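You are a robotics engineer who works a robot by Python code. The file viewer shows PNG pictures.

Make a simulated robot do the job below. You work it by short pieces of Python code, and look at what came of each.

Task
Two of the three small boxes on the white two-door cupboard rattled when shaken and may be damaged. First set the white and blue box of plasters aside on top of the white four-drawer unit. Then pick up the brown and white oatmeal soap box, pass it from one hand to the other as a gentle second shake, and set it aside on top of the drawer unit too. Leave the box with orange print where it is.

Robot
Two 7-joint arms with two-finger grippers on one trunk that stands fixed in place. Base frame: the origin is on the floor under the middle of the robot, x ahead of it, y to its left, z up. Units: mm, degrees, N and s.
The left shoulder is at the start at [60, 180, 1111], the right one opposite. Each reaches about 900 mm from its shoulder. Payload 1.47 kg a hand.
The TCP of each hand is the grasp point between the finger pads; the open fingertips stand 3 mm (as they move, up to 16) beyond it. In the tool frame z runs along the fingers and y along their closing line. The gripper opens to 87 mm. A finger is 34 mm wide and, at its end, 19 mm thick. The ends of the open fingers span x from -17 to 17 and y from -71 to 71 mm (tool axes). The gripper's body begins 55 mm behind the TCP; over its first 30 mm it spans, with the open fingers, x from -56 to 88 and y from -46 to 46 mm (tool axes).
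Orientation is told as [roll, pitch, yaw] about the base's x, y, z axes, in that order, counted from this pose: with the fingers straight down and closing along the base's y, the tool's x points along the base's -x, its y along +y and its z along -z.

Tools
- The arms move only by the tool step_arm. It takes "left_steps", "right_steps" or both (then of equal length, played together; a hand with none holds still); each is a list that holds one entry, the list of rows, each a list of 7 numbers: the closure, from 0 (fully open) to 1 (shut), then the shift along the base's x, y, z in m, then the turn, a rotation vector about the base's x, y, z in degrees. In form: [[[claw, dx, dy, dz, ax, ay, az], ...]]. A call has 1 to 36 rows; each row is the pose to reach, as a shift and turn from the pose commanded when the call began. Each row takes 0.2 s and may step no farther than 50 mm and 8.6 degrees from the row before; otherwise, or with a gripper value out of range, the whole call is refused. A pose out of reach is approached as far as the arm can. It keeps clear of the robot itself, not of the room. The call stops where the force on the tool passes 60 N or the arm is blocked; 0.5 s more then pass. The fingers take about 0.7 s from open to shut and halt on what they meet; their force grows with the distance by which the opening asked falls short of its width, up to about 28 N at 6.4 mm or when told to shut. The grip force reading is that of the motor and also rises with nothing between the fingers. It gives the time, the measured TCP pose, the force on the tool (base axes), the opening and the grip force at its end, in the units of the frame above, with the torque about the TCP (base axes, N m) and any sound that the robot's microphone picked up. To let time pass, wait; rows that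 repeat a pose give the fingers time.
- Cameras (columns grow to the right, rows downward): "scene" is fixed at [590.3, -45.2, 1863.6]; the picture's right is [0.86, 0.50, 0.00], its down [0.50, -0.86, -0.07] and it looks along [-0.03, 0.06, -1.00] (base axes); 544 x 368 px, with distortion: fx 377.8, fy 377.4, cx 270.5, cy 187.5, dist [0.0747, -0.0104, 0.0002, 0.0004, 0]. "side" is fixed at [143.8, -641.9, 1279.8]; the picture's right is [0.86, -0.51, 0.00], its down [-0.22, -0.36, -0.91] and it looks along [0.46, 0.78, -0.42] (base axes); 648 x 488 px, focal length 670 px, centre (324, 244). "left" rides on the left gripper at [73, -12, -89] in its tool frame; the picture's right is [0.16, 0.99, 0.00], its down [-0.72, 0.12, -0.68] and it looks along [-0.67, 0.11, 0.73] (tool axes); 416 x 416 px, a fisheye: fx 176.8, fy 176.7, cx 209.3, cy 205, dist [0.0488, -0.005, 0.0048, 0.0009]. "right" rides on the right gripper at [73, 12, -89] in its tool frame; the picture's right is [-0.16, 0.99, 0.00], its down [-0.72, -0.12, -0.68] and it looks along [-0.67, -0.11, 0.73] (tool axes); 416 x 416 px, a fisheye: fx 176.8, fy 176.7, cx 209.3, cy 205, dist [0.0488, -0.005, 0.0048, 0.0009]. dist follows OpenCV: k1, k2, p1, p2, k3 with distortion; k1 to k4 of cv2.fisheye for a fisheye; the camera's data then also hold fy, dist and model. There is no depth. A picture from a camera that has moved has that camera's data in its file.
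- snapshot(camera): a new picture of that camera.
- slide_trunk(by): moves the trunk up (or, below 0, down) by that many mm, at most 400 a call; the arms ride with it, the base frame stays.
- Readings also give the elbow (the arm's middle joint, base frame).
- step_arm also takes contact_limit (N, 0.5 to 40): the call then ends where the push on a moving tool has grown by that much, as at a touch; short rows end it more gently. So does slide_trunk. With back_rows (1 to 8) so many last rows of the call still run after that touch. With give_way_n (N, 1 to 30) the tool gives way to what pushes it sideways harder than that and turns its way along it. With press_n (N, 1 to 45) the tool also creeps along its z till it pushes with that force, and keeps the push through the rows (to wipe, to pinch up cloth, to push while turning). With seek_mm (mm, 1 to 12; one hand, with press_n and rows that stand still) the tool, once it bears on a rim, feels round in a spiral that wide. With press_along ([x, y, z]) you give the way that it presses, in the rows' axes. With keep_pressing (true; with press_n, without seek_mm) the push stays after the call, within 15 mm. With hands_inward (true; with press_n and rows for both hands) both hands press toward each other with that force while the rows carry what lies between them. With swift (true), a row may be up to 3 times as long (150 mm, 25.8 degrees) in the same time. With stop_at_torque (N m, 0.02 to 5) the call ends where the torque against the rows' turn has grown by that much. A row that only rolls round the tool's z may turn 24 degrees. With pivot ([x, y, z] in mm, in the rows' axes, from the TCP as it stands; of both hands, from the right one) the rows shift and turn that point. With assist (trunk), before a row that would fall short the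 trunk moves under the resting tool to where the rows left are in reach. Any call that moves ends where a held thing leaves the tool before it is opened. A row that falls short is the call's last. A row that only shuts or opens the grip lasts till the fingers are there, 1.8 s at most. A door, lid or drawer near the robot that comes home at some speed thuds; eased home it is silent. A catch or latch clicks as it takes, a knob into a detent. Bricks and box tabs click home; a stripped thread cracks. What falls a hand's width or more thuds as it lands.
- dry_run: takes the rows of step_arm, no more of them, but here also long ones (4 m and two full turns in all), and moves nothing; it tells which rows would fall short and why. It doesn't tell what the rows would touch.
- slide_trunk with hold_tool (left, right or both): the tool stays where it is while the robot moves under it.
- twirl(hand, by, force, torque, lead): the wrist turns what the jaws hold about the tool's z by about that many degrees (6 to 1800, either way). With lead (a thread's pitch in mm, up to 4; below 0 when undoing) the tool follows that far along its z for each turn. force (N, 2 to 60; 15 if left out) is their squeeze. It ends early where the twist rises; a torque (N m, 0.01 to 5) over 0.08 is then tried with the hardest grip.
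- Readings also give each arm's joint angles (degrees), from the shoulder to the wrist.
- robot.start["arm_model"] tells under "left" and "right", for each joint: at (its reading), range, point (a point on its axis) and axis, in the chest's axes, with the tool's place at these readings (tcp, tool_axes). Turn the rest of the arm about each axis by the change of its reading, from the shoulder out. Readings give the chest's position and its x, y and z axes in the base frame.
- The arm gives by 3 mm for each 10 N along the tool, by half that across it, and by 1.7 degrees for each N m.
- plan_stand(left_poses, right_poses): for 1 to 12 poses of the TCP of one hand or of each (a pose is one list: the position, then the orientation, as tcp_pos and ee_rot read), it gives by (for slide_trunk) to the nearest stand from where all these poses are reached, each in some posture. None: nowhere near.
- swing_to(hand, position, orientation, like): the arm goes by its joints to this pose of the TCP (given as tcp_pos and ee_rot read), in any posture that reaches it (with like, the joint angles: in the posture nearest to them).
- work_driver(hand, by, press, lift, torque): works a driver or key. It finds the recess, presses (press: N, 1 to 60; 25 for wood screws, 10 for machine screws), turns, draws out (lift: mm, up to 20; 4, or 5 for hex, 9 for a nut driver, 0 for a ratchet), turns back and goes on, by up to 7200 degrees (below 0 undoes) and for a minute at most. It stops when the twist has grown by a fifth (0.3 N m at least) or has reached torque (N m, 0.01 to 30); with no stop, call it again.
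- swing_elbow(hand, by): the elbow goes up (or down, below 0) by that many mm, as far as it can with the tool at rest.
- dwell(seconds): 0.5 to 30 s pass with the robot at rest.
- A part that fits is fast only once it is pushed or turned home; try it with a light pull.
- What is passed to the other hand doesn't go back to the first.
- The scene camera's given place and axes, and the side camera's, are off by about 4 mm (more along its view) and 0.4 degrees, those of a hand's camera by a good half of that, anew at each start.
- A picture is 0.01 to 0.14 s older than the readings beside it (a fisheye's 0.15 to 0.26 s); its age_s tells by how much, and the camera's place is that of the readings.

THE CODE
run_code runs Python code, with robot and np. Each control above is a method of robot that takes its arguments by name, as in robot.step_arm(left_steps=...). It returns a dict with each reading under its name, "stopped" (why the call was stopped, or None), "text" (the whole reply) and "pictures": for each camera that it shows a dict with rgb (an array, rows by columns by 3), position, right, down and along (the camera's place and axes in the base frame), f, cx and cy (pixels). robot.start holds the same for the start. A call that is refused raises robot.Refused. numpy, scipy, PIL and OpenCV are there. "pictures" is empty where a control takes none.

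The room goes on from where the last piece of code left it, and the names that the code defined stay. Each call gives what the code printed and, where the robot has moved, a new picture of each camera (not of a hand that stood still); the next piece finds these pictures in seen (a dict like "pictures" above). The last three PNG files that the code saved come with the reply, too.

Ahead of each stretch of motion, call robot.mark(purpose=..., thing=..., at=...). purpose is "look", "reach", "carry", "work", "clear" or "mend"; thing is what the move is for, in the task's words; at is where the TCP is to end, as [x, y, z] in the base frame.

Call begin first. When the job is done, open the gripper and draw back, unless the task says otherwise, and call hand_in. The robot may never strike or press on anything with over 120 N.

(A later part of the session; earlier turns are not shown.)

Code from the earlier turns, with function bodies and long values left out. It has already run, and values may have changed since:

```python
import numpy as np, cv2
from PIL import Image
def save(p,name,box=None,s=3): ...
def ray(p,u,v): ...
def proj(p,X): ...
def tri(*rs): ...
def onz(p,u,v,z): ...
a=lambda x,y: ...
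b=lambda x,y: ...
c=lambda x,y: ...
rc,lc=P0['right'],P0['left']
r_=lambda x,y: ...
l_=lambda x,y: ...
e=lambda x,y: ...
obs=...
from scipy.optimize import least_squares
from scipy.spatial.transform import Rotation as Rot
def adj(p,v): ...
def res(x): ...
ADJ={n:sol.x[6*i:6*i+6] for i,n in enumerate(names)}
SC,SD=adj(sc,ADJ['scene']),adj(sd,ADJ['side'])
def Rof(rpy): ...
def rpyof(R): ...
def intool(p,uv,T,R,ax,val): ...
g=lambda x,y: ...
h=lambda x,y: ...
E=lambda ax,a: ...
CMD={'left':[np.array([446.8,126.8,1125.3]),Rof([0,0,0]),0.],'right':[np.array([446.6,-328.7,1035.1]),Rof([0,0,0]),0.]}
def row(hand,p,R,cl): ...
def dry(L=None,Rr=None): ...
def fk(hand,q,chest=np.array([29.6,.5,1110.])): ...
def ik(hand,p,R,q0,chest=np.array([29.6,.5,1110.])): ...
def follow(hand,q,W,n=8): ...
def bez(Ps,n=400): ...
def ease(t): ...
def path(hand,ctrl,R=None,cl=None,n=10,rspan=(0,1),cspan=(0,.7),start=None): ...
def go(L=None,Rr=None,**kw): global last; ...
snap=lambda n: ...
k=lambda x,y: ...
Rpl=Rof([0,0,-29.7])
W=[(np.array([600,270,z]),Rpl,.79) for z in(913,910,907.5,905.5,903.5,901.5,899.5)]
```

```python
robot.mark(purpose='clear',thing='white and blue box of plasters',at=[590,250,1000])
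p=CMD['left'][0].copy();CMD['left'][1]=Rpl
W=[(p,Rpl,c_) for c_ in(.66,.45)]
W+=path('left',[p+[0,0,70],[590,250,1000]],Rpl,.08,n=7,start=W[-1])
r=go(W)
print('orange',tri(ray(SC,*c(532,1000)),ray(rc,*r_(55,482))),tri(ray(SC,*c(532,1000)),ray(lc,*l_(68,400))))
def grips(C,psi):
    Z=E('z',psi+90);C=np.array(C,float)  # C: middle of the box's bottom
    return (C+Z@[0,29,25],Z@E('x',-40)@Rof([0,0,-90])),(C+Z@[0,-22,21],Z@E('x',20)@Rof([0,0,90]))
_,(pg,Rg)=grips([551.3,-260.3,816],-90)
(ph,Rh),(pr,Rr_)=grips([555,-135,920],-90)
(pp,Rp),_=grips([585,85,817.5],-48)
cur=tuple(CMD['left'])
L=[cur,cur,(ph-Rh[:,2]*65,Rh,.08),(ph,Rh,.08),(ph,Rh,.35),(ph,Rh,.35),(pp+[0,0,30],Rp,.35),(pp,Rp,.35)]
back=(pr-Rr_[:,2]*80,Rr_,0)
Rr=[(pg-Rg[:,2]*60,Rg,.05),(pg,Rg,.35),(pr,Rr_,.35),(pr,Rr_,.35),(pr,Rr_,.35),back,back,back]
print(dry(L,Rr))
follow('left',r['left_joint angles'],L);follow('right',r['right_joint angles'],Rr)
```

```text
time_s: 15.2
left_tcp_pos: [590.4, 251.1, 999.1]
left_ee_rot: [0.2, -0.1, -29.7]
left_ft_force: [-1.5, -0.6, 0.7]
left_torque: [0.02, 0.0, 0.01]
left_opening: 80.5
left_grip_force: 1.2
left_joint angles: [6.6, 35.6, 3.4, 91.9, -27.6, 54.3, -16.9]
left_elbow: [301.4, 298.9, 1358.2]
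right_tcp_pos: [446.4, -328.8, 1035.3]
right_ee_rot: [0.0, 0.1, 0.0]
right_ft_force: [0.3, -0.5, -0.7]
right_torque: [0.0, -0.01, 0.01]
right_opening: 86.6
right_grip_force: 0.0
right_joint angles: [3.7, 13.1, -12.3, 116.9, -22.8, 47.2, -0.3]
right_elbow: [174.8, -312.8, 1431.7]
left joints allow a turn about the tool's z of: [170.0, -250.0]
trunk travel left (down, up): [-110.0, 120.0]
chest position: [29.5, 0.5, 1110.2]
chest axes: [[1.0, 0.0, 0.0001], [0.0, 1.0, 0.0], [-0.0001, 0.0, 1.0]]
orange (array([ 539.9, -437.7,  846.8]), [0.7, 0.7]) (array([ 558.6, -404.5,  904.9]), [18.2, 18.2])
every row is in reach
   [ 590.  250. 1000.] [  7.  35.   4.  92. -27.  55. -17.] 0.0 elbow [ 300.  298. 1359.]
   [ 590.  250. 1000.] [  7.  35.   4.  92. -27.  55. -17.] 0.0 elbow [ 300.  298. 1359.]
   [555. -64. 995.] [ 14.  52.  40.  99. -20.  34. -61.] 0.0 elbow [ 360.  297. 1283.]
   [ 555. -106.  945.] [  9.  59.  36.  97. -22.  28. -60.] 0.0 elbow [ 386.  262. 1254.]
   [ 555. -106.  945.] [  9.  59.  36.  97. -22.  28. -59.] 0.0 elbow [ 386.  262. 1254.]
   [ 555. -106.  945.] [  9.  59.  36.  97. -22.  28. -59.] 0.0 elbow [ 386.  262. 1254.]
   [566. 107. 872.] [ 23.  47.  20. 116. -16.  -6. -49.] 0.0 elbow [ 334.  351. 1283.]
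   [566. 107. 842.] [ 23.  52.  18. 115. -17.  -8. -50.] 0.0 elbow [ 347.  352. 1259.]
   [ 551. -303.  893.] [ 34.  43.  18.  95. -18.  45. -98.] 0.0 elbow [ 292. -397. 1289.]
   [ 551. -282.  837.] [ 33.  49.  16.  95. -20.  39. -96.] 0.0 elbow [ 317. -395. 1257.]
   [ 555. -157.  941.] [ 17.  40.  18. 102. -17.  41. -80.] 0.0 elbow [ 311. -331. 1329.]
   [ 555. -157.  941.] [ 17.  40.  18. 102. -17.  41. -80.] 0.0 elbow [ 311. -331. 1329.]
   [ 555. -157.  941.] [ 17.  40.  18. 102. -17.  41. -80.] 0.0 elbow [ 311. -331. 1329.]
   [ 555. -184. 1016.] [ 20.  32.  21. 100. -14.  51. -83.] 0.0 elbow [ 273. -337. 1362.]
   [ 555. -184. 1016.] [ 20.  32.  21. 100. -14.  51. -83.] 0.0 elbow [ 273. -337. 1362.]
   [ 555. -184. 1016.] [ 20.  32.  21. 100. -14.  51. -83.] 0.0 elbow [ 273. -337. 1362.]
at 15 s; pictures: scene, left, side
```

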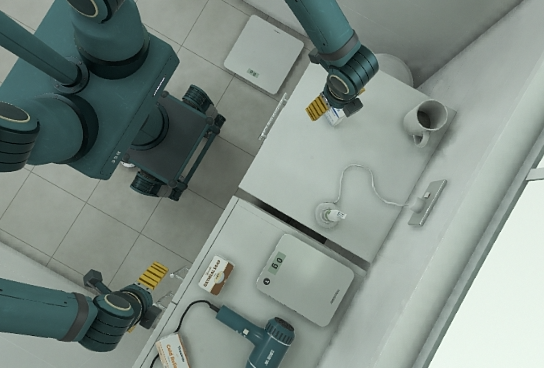

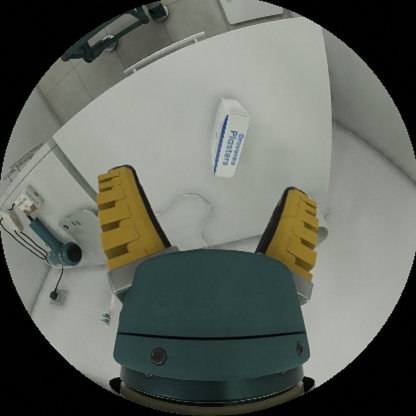

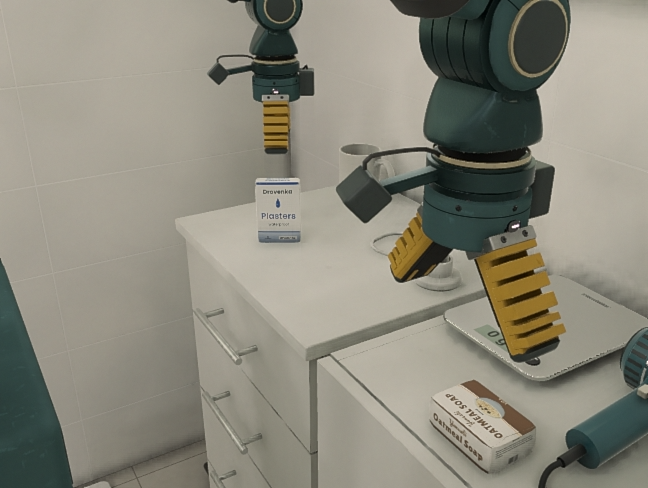

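```python
robot.mark(purpose='reach',thing='brown and white oatmeal soap box',at=[float(v) for v in pg.round()])
pre=pg-Rg[:,2]*62
W=path('right',[[520,-328,1015],pre-Rg[:,2]*60,pre],Rg,.05,n=18)
r=go(None,W)
pr_=snap('right')
def overlay(p,pts,name,box,s):
    im=np.array(Image.fromarray(p['rgb']).crop(box).resize(((box[2]-box[0])*s,(box[3]-box[1])*s),Image.BICUBIC))
    for u,v in proj(p,pts): cv2.circle(im,(int((u+.5-box[0])*s),int((v+.5-box[1])*s)),4,(255,0,0),-1)
    Image.fromarray(im).save(name)
BOX=np.array([[sx*29,sy*45,z] for sx in(-1,1) for sy in(-1,1) for z in(0,34.5)])
overlay(pr_,BOX+[551.3,-260.3,816],'r.png',(80,20,340,290),5)
```

```text
time_s: 19.1
left_tcp_pos: [590.4, 251.4, 998.9]
left_ee_rot: [0.1, -0.1, -29.6]
left_ft_force: [-0.2, -0.4, -0.1]
left_torque: [0.0, -0.03, 0.03]
left_opening: 80.5
left_grip_force: 1.1
left_joint angles: [6.6, 35.6, 3.4, 91.9, -27.5, 54.3, -16.9]
left_elbow: [301.4, 298.9, 1358.2]
right_tcp_pos: [551.7, -305.5, 897.2]
right_ee_rot: [-0.1, -20.0, 89.9]
right_ft_force: [1.1, -0.8, -0.8]
right_torque: [0.0, 0.02, 0.01]
right_opening: 83.2
right_grip_force: 0.7
right_joint angles: [32.7, 42.2, 16.2, 95.1, -15.5, 44.7, -99.4]
right_elbow: [292.9, -393.7, 1295.4]
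right joints allow a turn about the tool's z of: [330.0, -100.0]
trunk travel left (down, up): [-110.0, 120.0]
chest position: [29.5, 0.4, 1110.2]
chest axes: [[1.0, 0.0, 0.0001], [0.0, 1.0, 0.0001], [-0.0001, -0.0001, 1.0]]
at 19 s; pictures: scene, right, side, r.png
```

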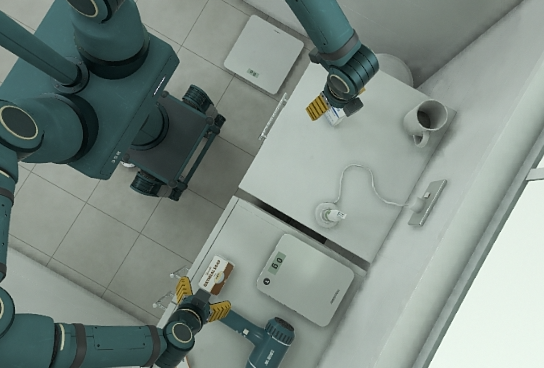

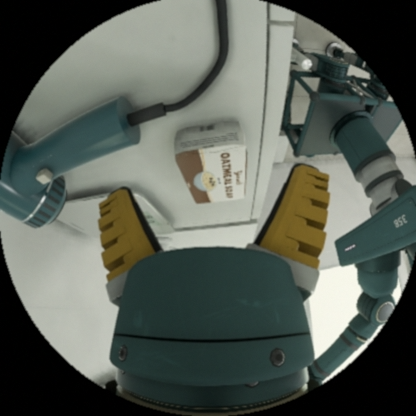

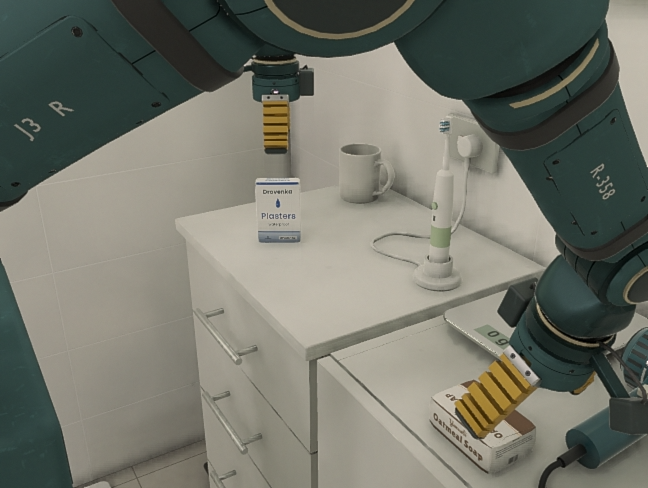

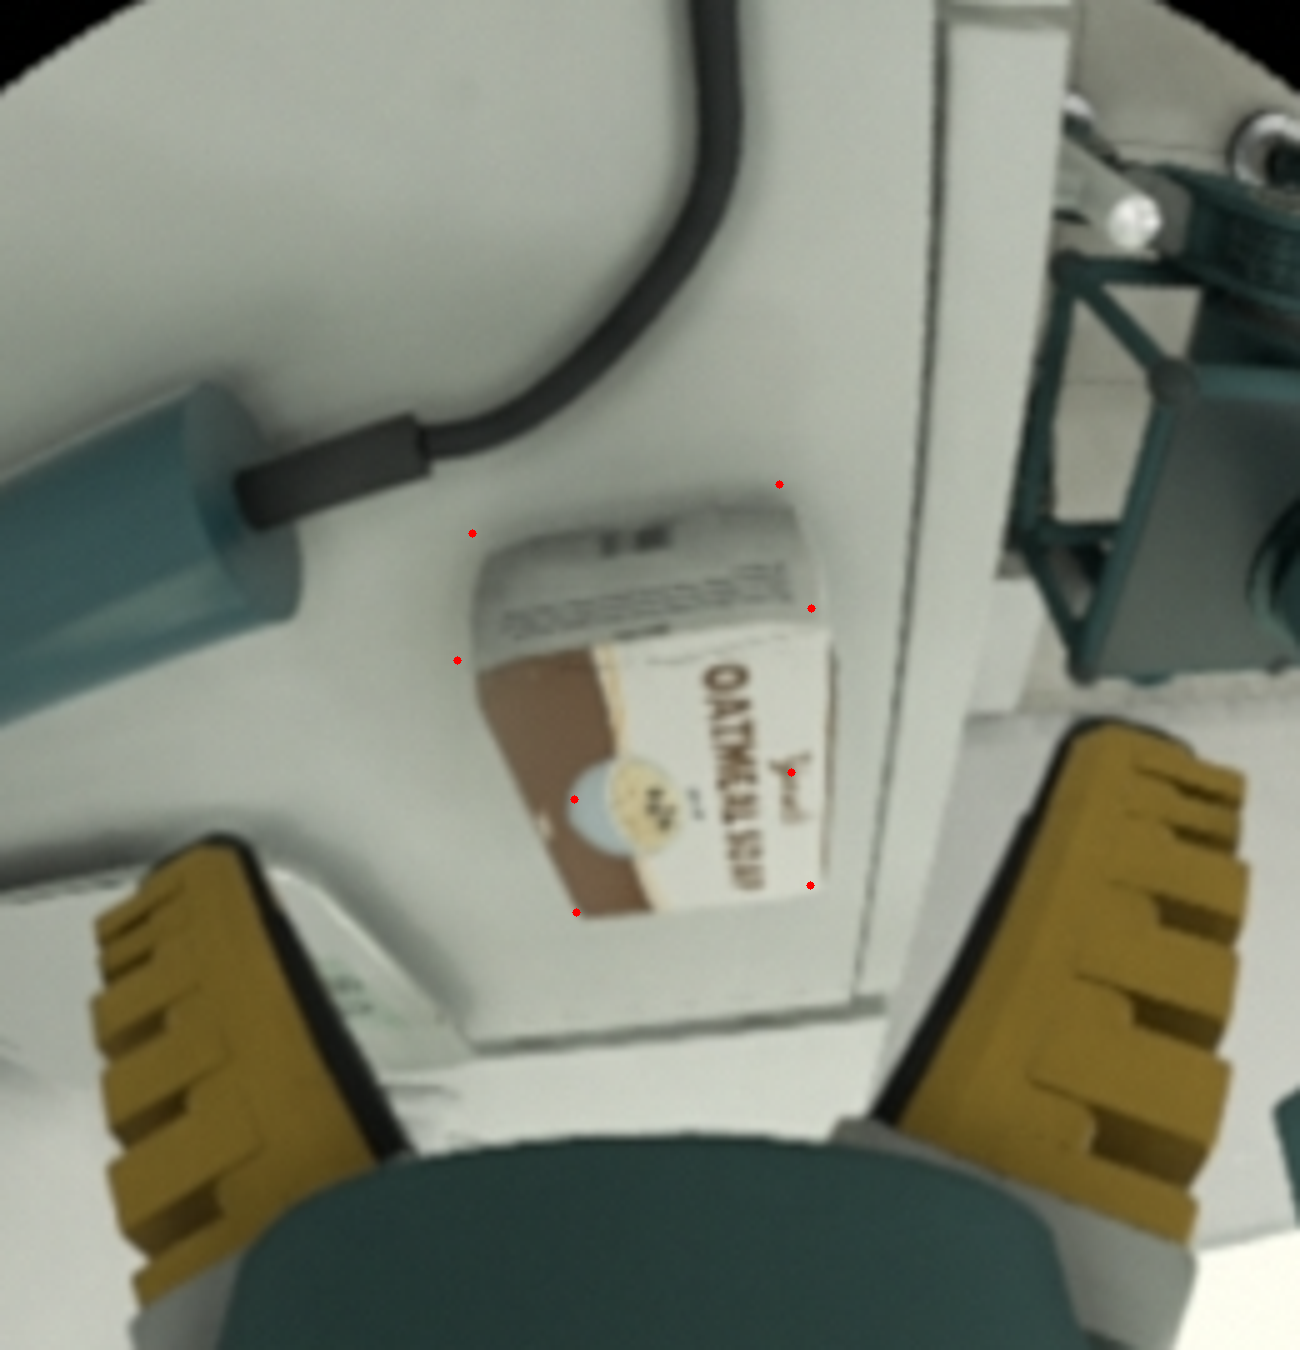

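```python
k=lambda x,y:(80+(x+.5)/5-.5,20+(y+.5)/5-.5)
p2=snap('right');print(p2['position'],pr_['position'],CMD['right'][0])
for z in(849,850.5,852):
    cs=[onz(pr_,*k(*q),z) for q in[(470,672),(836,620),(824,894),(580,920)]];print(cs,np.mean(cs,0))
print(onz(pr_,*k(487,552),816),onz(pr_,*k(793,502),816))
for q,n in zip([(470,672),(836,620),(824,894),(580,920)],['soFR','soNR','soNL','soFL']):
    print(tri(ray(pr_,*k(*q)),ray(SC,*obs[n]['scene']),ray(SD,*obs[n]['side'])))
print('dryer end',tri(ray(pr_,*k(250,500)),ray(SD,*b(1205,1000))))
overlay(p2,BOX+[551.3,-260.3,816],'r.png',(80,20,340,290),5)
save(rc,'r0.png',(90,130,200,230),8)
```

```text
[ 538.9 -404.1  955.4] [ 538.9 -404.1  955.4] [ 551.3        -303.50524889  895.26094249]
[array([ 579.7, -300.6,  849. ]), array([ 517.9, -300.5,  849. ]), array([ 518.4, -207. ,  849. ]), array([ 580.8, -208.3,  849. ])] [ 549.2 -254.1  849. ]
[array([ 579.1, -302.1,  850.5]), array([ 518.2, -302. ,  850.5]), array([ 518.7, -209.7,  850.5]), array([ 580.2, -211.1,  850.5])] [ 549.05  -256.225  850.5  ]
[array([ 578.5, -303.5,  852. ]), array([ 518.5, -303.4,  852. ]), array([ 518.9, -212.5,  852. ]), array([ 579.6, -213.9,  852. ])] [ 548.875 -258.325  852.   ]
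[ 578.9 -300.1  816. ] [ 519.9 -300.9  816. ]
(array([ 579.4, -304.3,  851.8]), [1.1, 0.9, 0.5])
(array([ 520.8, -305.6,  853.2]), [2.1, 1.6, 1.3])
(array([ 520.3, -217.5,  853.3]), [1.5, 1.1, 1.3])
(array([ 579.8, -214.9,  851.7]), [0.9, 0.6, 1.2])
dryer end (array([ 607. , -336.8,  835.6]), [0.7, 0.7])
at 19 s; pictures: r.png, r0.png
```

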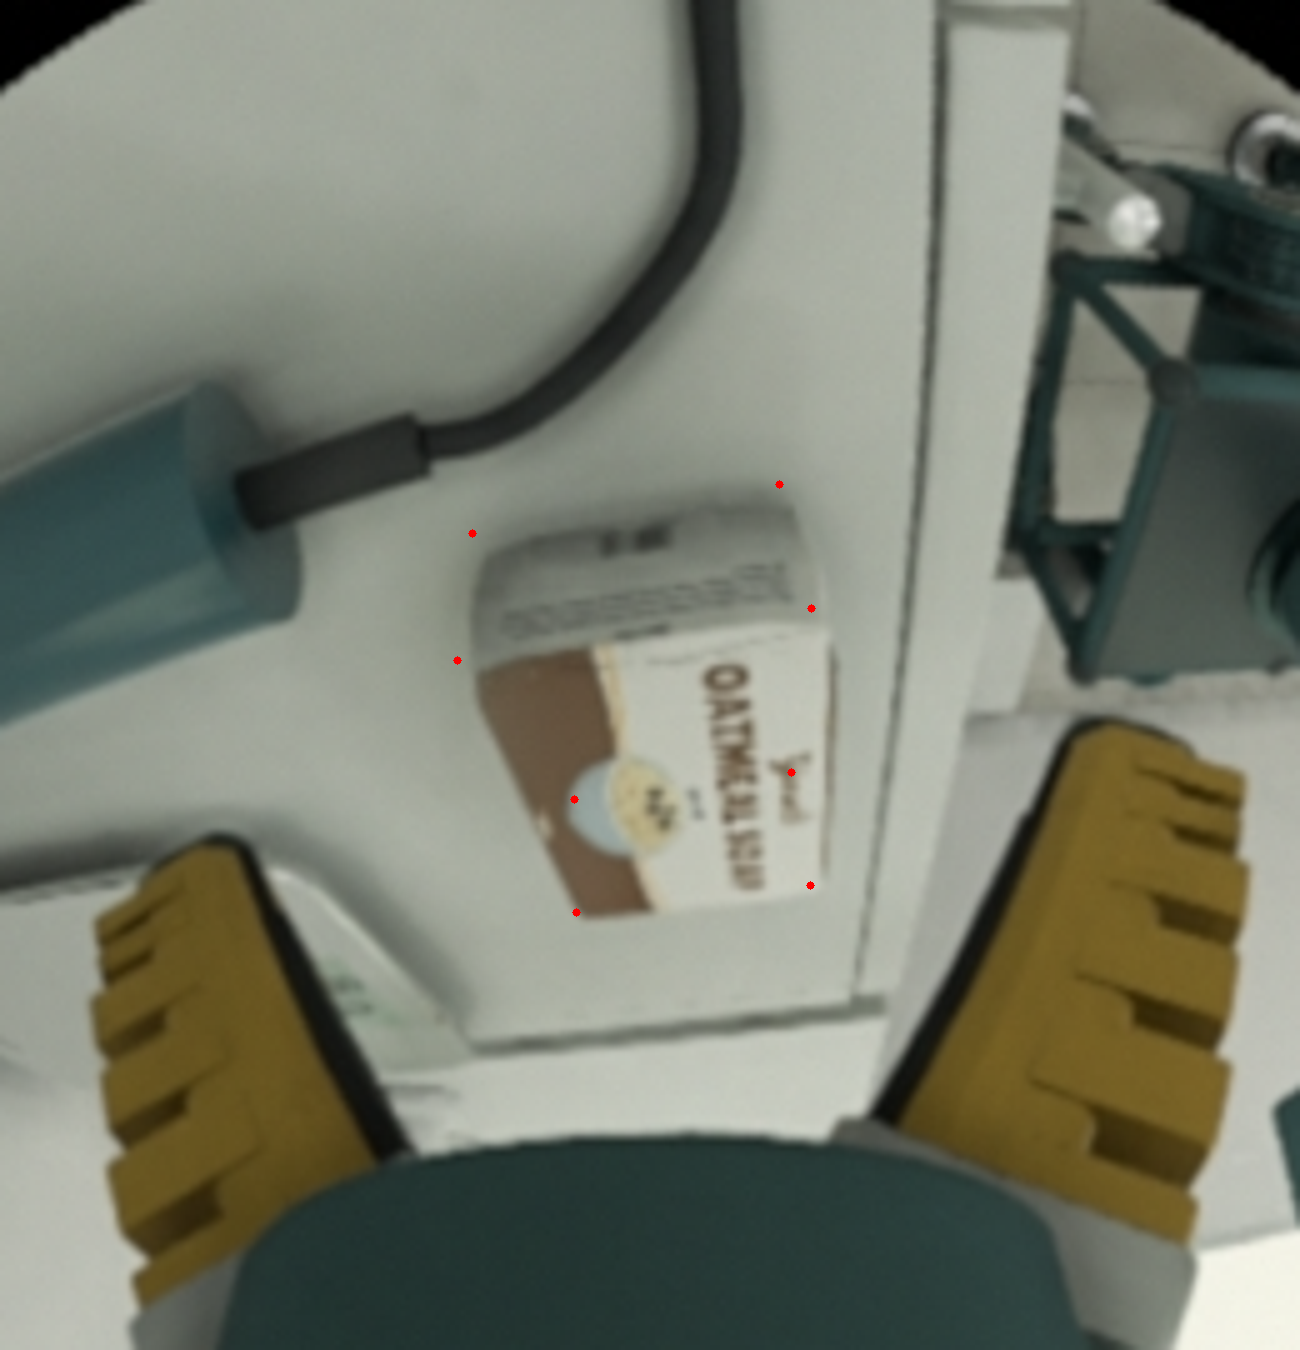

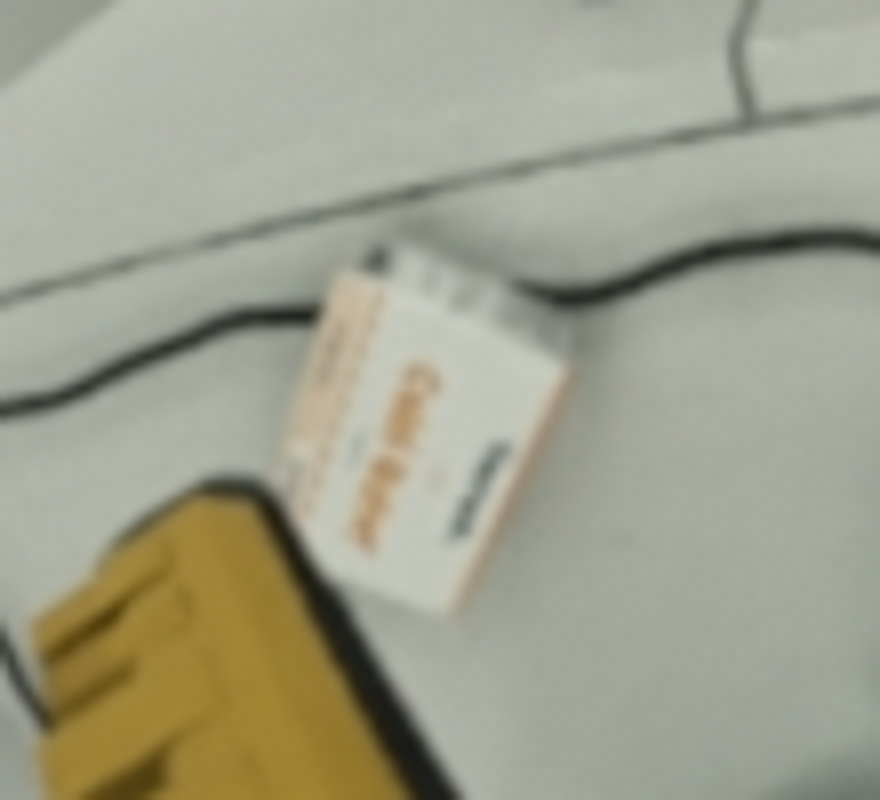

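```python
C0=np.array([549.5,-259,816.])
_,(pg,Rg)=grips(C0,-90)
W=path('right',[pg],Rg,.12,n=6)
W+=[(pg,Rg,c_) for c_ in(.27,.42)]
r=go(None,W)
BOX=np.array([[sx*30,sy*44.5,z] for sx in(-1,1) for sy in(-1,1) for z in(0,35.5)])
pgrip=snap('right')
overlay(pgrip,BOX+C0,'r.png',(80,20,340,290),4)
save(snap('side'),'sd.png',(400,300,648,488),5)
```

```text
time_s: 22.1
left_tcp_pos: [590.5, 251.4, 998.8]
left_ee_rot: [0.1, -0.1, -29.6]
left_ft_force: [-0.1, -0.6, -0.2]
left_mean force: [0.21, 0.38, -0.13]
left_torque: [0.02, -0.01, 0.04]
left_opening: 80.5
left_grip_force: 1.2
left_joint angles: [6.6, 35.6, 3.4, 91.9, -27.5, 54.3, -16.9]
left_elbow: [301.4, 298.9, 1358.2]
right_tcp_pos: [550.2, -280.5, 836.3]
right_ee_rot: [-0.1, -20.0, 89.9]
right_ft_force: [-0.4, 0.4, -0.2]
right_mean force: [-0.05, -0.28, 0.05]
right_torque: [0.0, 0.0, 0.03]
right_opening: 67.7
right_grip_force: 20.0
right_joint angles: [31.3, 48.6, 14.2, 95.8, -17.5, 37.7, -97.7]
right_elbow: [320.3, -389.8, 1259.2]
right joints allow a turn about the tool's z of: [330.0, -100.0]
trunk travel left (down, up): [-110.0, 120.0]
chest position: [29.6, 0.5, 1110.2]
chest axes: [[1.0, 0.0, 0.0], [0.0, 1.0, 0.0], [0.0, 0.0, 1.0]]
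at 22 s; pictures: scene, right, side, r.png, sd.png
```

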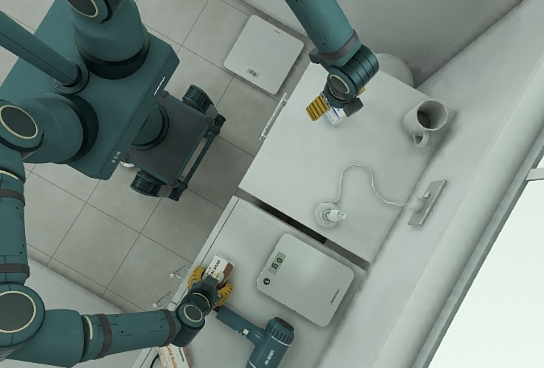

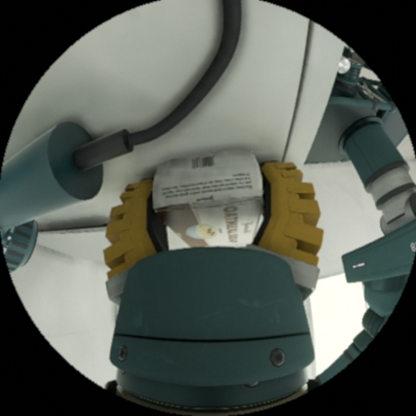

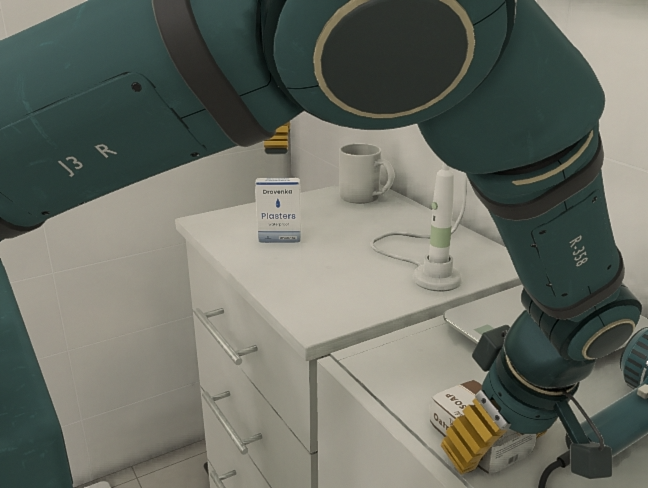

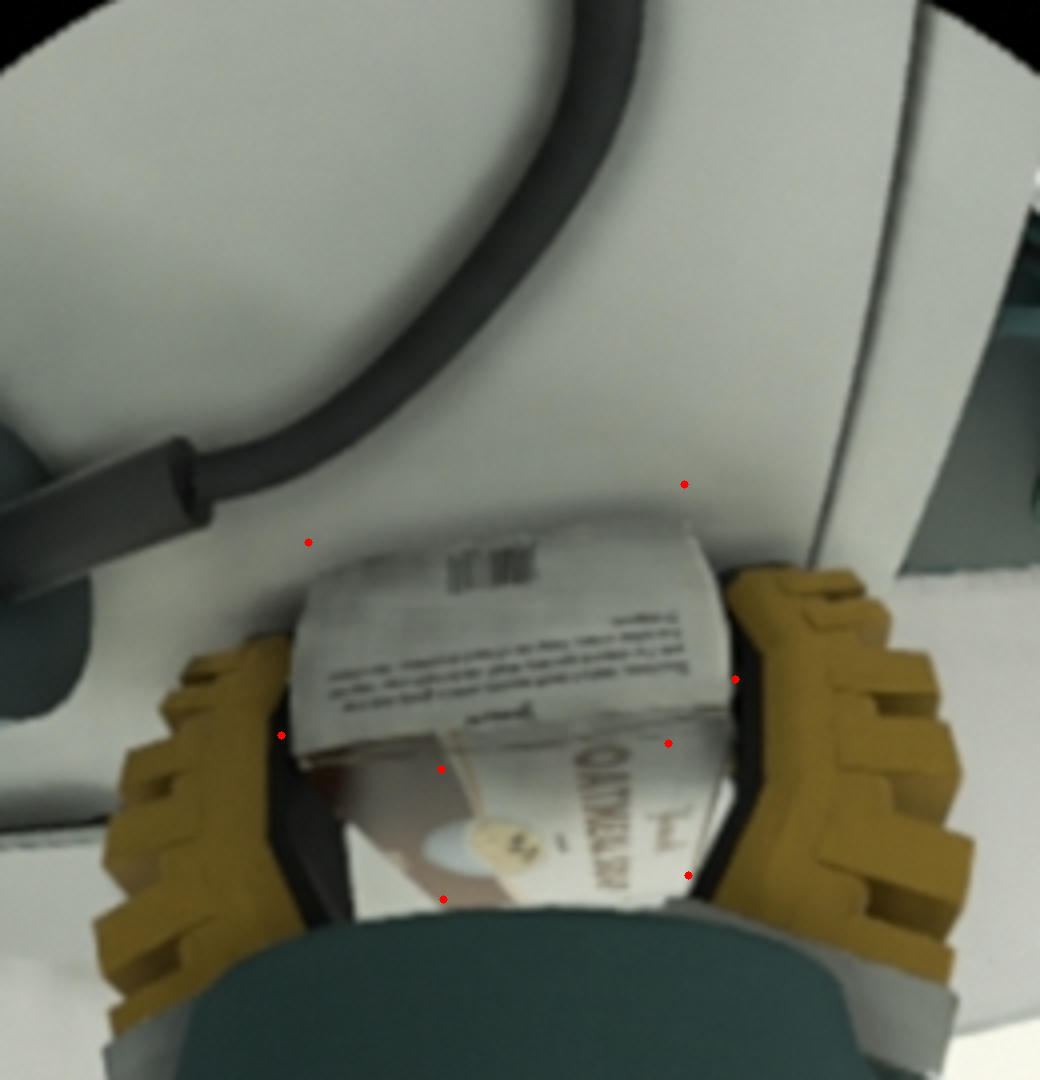

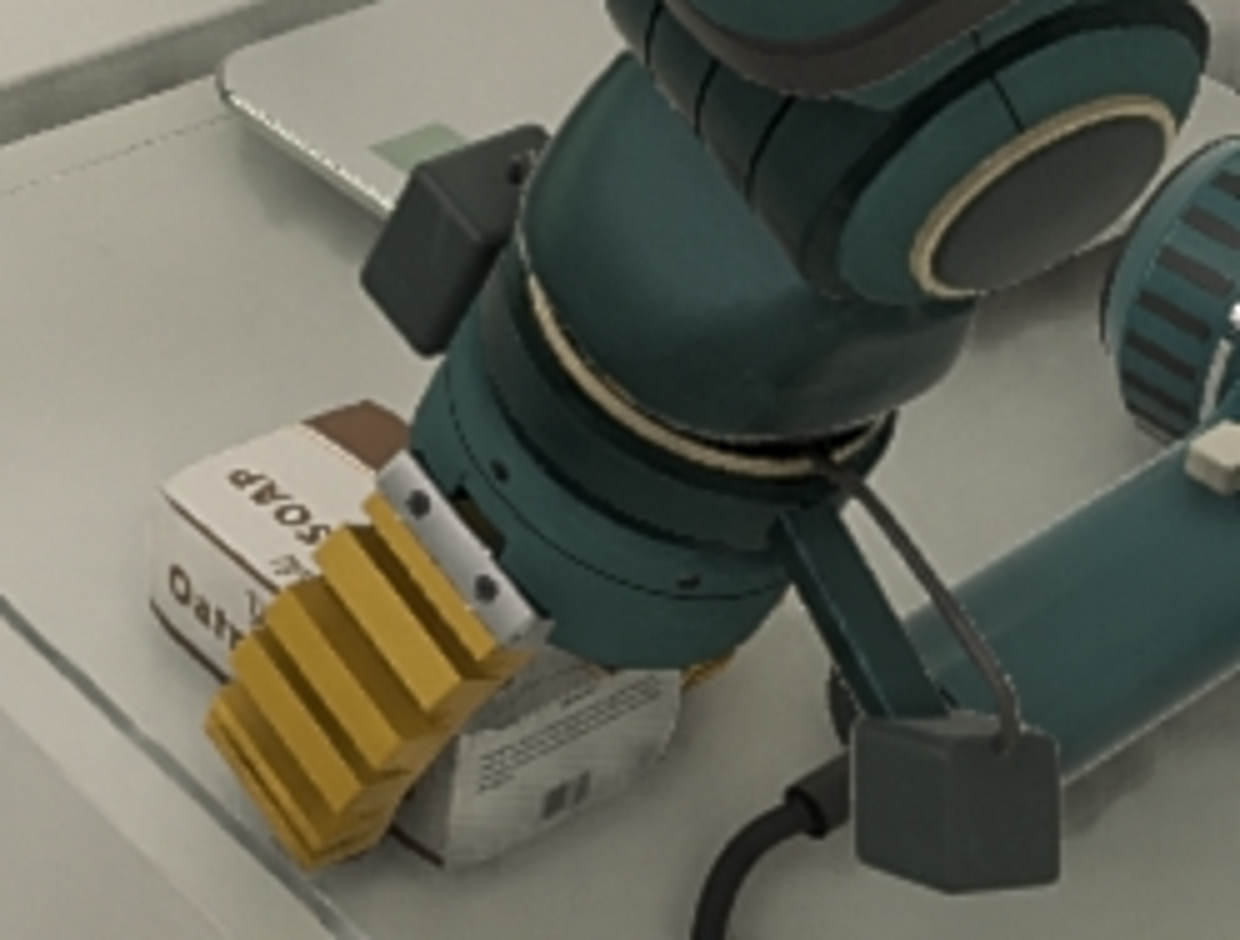

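```python
Tg=np.array(r['right_tcp_pos']);Rgm=Rof(r['right_ee_rot'])
CH=np.array([555,-135,915.])
(ph,Rh),(pr,Rr_)=grips(CH,-90)
robot.mark(purpose='carry',thing='brown and white oatmeal soap box',at=[float(v) for v in pr.round()])
Wr=path('right',[pg+[0,0,80],pr+[0,-70,0],pr],Rr_,.55,n=16,cspan=(0,.06))
preL=ph-Rh[:,2]*62
Wl=path('left',[[565,100,1030],preL-Rh[:,2]*50,preL],Rh,.03,n=16,rspan=(0,.95))
r=go(Wl,Wr)
Tn=np.array(r['right_tcp_pos']);Rn=Rof(r['right_ee_rot'])
pts=(BOX+C0-Tg)@Rgm@Rn.T+Tn;print(pts.mean(0))
pr2,pl2,ps2=snap('right'),snap('left'),snap('side')
overlay(pr2,pts,'r.png',(80,20,340,290),4)
overlay(pl2,pts,'l.png',(80,60,340,290),5)
overlay(adj(ps2,ADJ['side']),pts,'sd.png',(290,160,540,380),5)
```

```text
time_s: 25.6
left_tcp_pos: [556.5, -65.9, 986.9]
left_ee_rot: [0.0, -40.1, -89.8]
left_ft_force: [-0.2, -0.3, 1.0]
left_torque: [-0.01, -0.02, 0.0]
left_opening: 83.5
left_grip_force: 0.3
left_joint angles: [12.6, 51.8, 37.3, 99.2, -17.0, 32.2, -64.1]
left_elbow: [363.3, 289.9, 1284.0]
right_tcp_pos: [555.4, -157.9, 936.0]
right_ee_rot: [-0.1, -20.0, 89.9]
right_ft_force: [0.1, 0.2, -1.1]
right_torque: [-0.03, 0.03, 0.02]
right_opening: 67.7
right_grip_force: 19.7
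right_joint angles: [16.4, 40.0, 15.9, 102.5, -16.1, 39.7, -81.5]
right_elbow: [314.9, -331.2, 1329.0]
left joints allow a turn about the tool's z of: [140.0, -300.0]
right joints allow a turn about the tool's z of: [310.0, -120.0]
trunk travel left (down, up): [-110.0, 120.0]
chest position: [29.8, 0.5, 1110.2]
chest axes: [[1.0, 0.0, -0.0002], [0.0, 1.0, 0.0], [0.0002, 0.0, 1.0]]
[ 554.7  -136.4   933.45]
at 26 s; pictures: scene, right, left, side, r.png, l.png, sd.png
```

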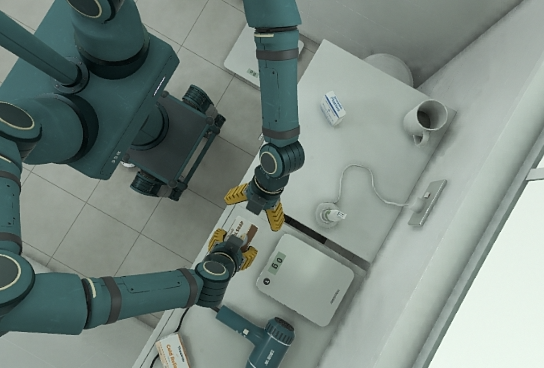

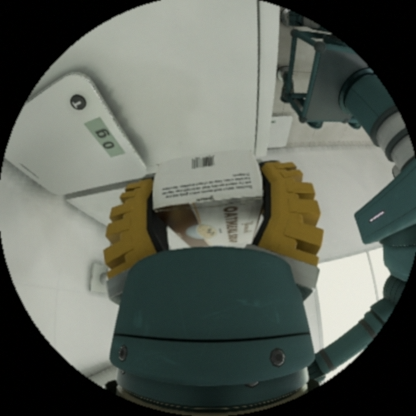

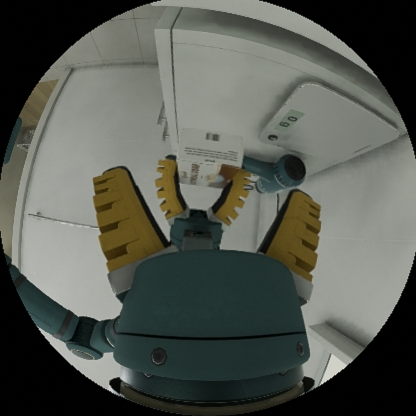

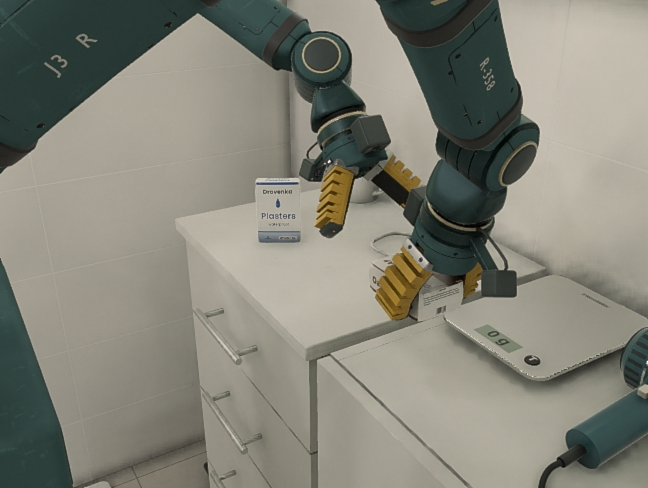

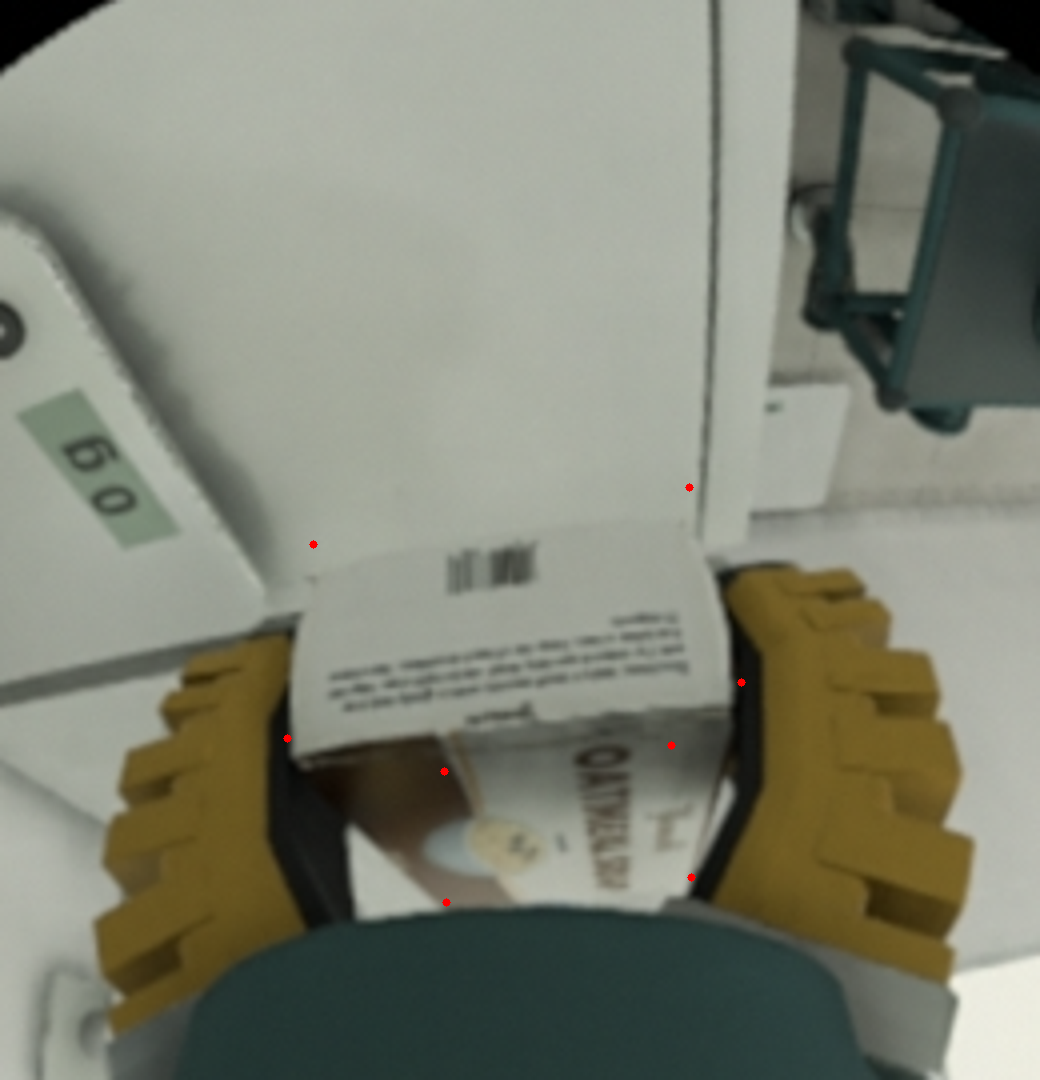

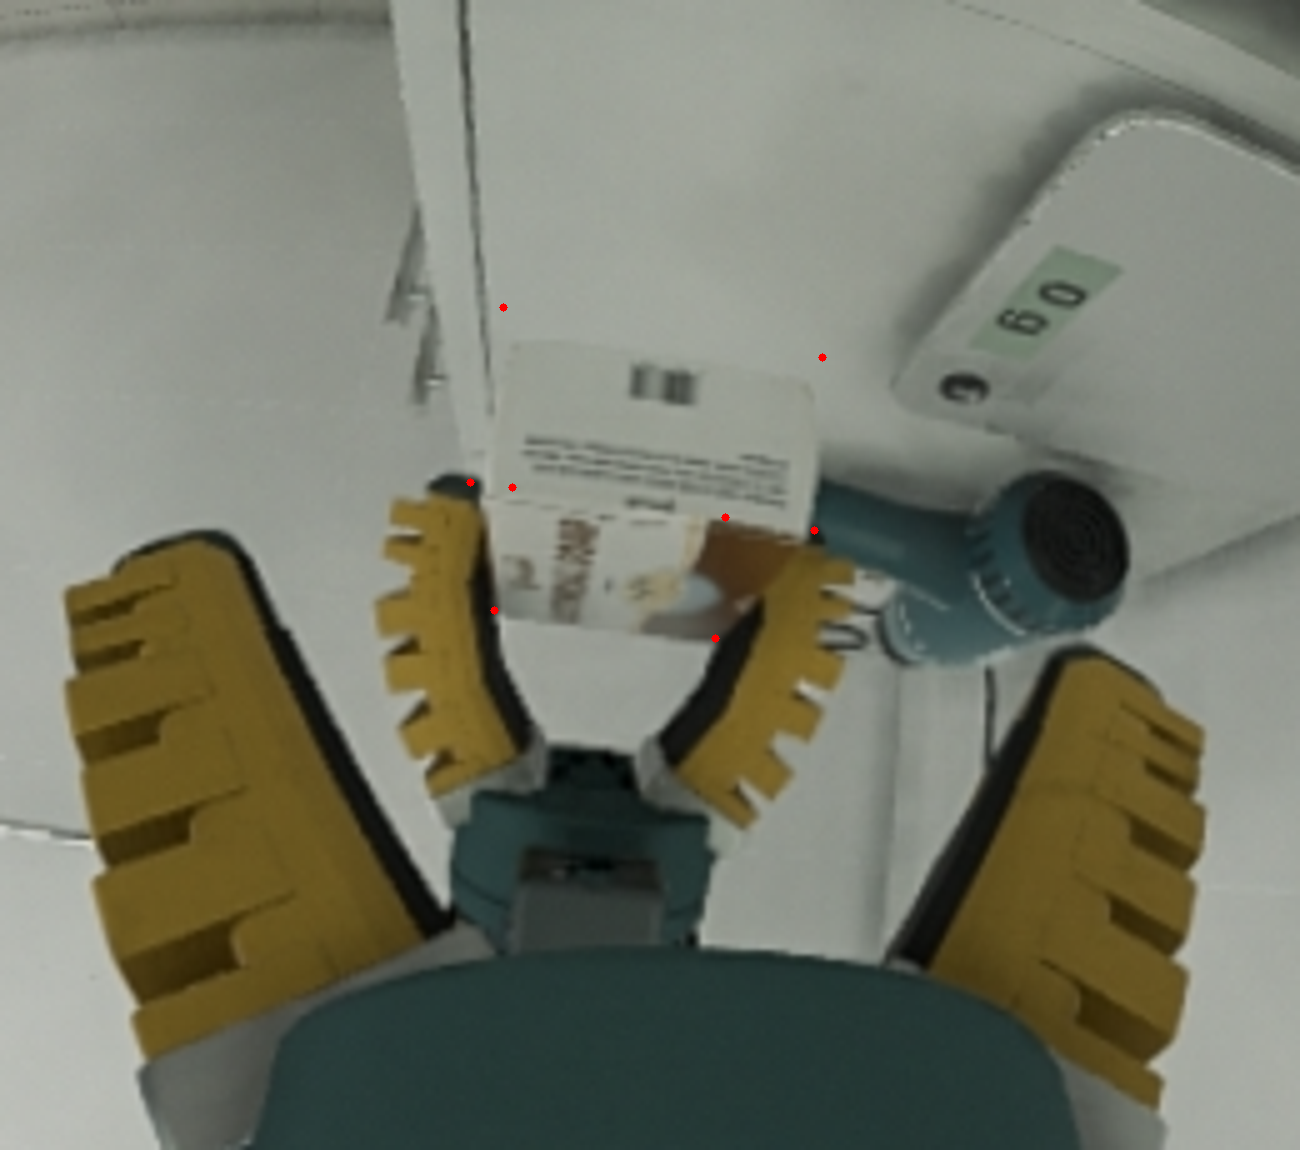

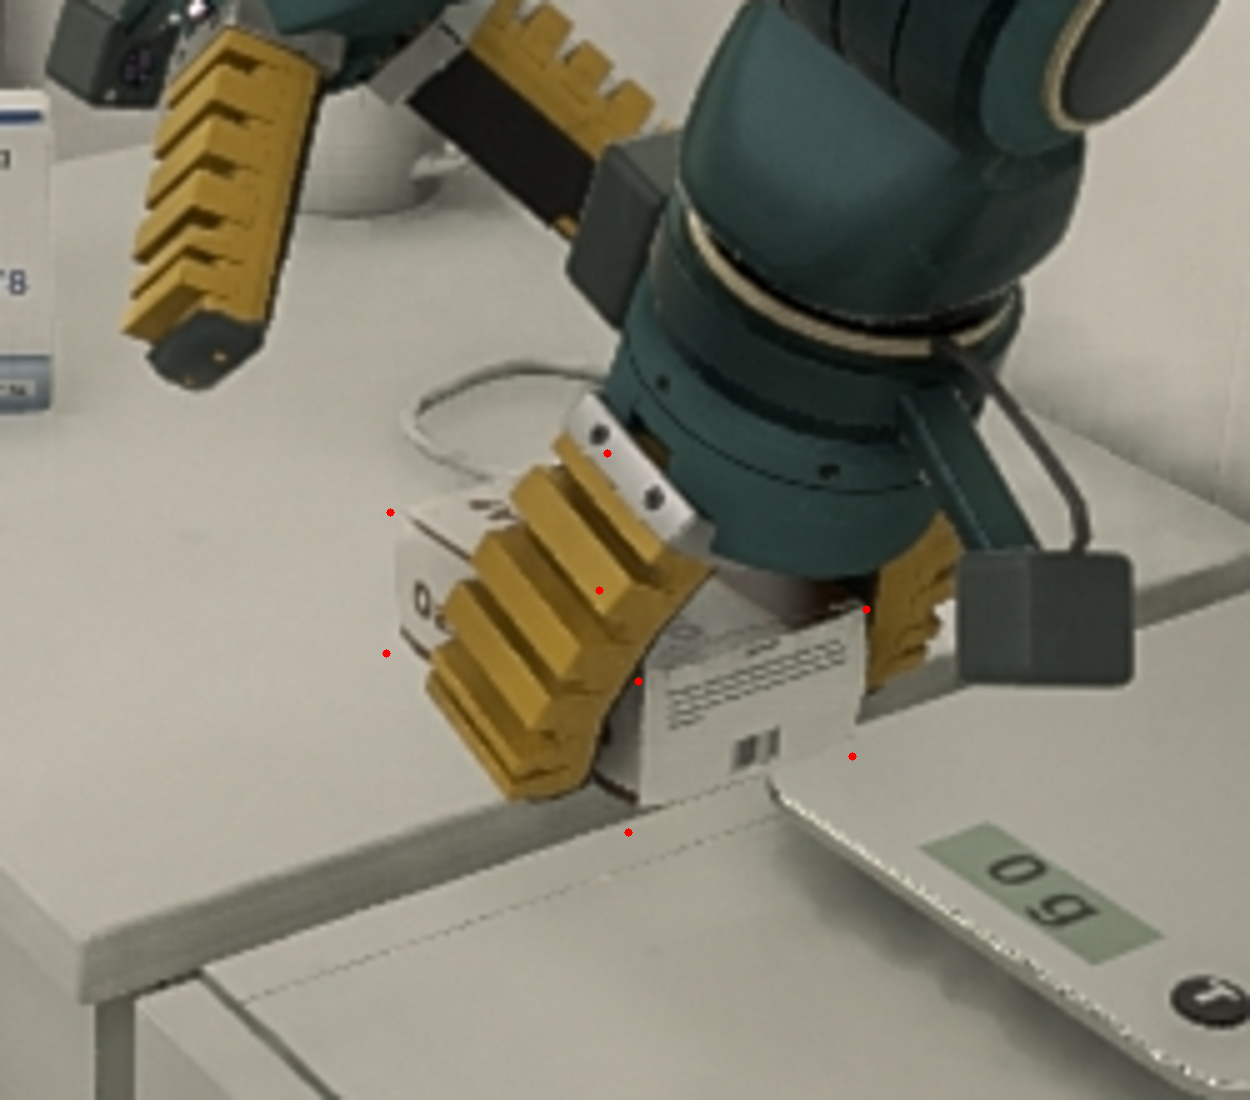

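```python
kr=lambda x,y:(80+(x+.5)/4-.5,20+(y+.5)/4-.5)
kl=lambda x,y:(80+(x+.5)/5-.5,60+(y+.5)/5-.5)
ks=lambda x,y:(290+(x+.5)/5-.5,160+(y+.5)/5-.5)
PS=adj(ps2,ADJ['side'])
O=[(pr2,kr(310,578),(1,-1,0)),(pr2,kr(688,520),(-1,-1,0)),(pr2,kr(295,762),(1,-1,1)),(pr2,kr(730,708),(-1,-1,1)),
(pl2,kl(513,339),(-1,1,0)),(pl2,kl(815,385),(1,1,0)),(pl2,kl(484,497),(-1,1,1)),(pl2,kl(808,542),(1,1,1)),(pl2,kl(502,615),(-1,-1,1)),(pl2,kl(716,642),(1,-1,1)),
(PS,ks(402,507),(-1,1,1)),(PS,ks(399,637),(-1,1,0)),(PS,ks(647,672),(-1,-1,1)),(PS,ks(638,808),(-1,-1,0)),(PS,ks(866,602),(1,-1,1))]
def f(x):
    Rb=Rot.from_rotvec(np.radians(x[3:6])).as_matrix()
    return np.concatenate([(proj(p,x[:3]+Rb@(np.array(s)*x[6:9]*[.5,.5,1]))[0]-uv)*(.5 if p is PS else 1) for p,uv,s in O])
so=least_squares(f,[555,-136,918,0,0,0,58,86,33]);print(so.x.round(1),np.abs(so.fun).max())
print('right finger inner tip',intool(PS,ks(428,690),Tn,Rn,0,-17),intool(PS,ks(575,790),Tn,Rn,0,16))
```

```text
[ 5.556e+02 -1.373e+02  9.211e+02 -8.000e-01 -2.000e-01 -2.000e-01
  5.790e+01  8.460e+01  3.200e+01] 0.9928082756700576
right finger inner tip [-17.   52.8   6.7] [16.  36.1  9.5]
at 26 s; pictures: none, as the robot has not moved
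```

```python
ph=np.array([555.3,-113.3,943.5])
W=path('left',[ph],Rh,.08,n=7)
print(dry(W))
robot.mark(purpose='reach',thing='brown and white oatmeal soap box, to pass it to the other hand',at=[float(v) for v in ph.round()])
if 'every row' in dry(W):
    W+=[(ph,Rh,c_) for c_ in(.25,.5)]
    r=go(W)
    pl3=snap('left')
    save(pl3,'l.png',(80,60,340,290),5);save(snap('side'),'sd.png',(290,160,540,380),5);save(snap('right'),'r.png',(80,60,340,290),4)
```

```text
every row is in reach
time_s: 28.9
left_tcp_pos: [556.7, -114.1, 941.9]
left_ee_rot: [-0.1, -40.0, -89.9]
left_ft_force: [0.1, 0.0, -0.3]
left_mean force: [-0.27, -0.62, -0.05]
left_torque: [-0.04, -0.04, 0.0]
left_opening: 67.3
left_grip_force: 22.4
left_joint angles: [6.4, 58.8, 33.3, 95.9, -19.0, 27.1, -61.9]
left_elbow: [386.9, 248.0, 1254.8]
right_tcp_pos: [555.7, -157.6, 936.4]
right_ee_rot: [0.0, -20.1, 89.8]
right_ft_force: [1.1, -0.1, 0.1]
right_mean force: [0.55, 0.89, 0.15]
right_torque: [0.06, 0.02, 0.01]
right_opening: 67.2
right_grip_force: 19.0
right_joint angles: [16.5, 40.0, 16.0, 102.4, -16.0, 39.8, -81.5]
right_elbow: [314.9, -331.2, 1329.0]
left joints allow a turn about the tool's z of: [140.0, -300.0]
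trunk travel left (down, up): [-110.0, 120.0]
chest position: [29.7, 0.5, 1110.2]
chest axes: [[1.0, 0.0, -0.0001], [0.0, 1.0, 0.0], [0.0001, 0.0, 1.0]]
at 29 s; pictures: scene, left, side, l.png, sd.png, r.png
```

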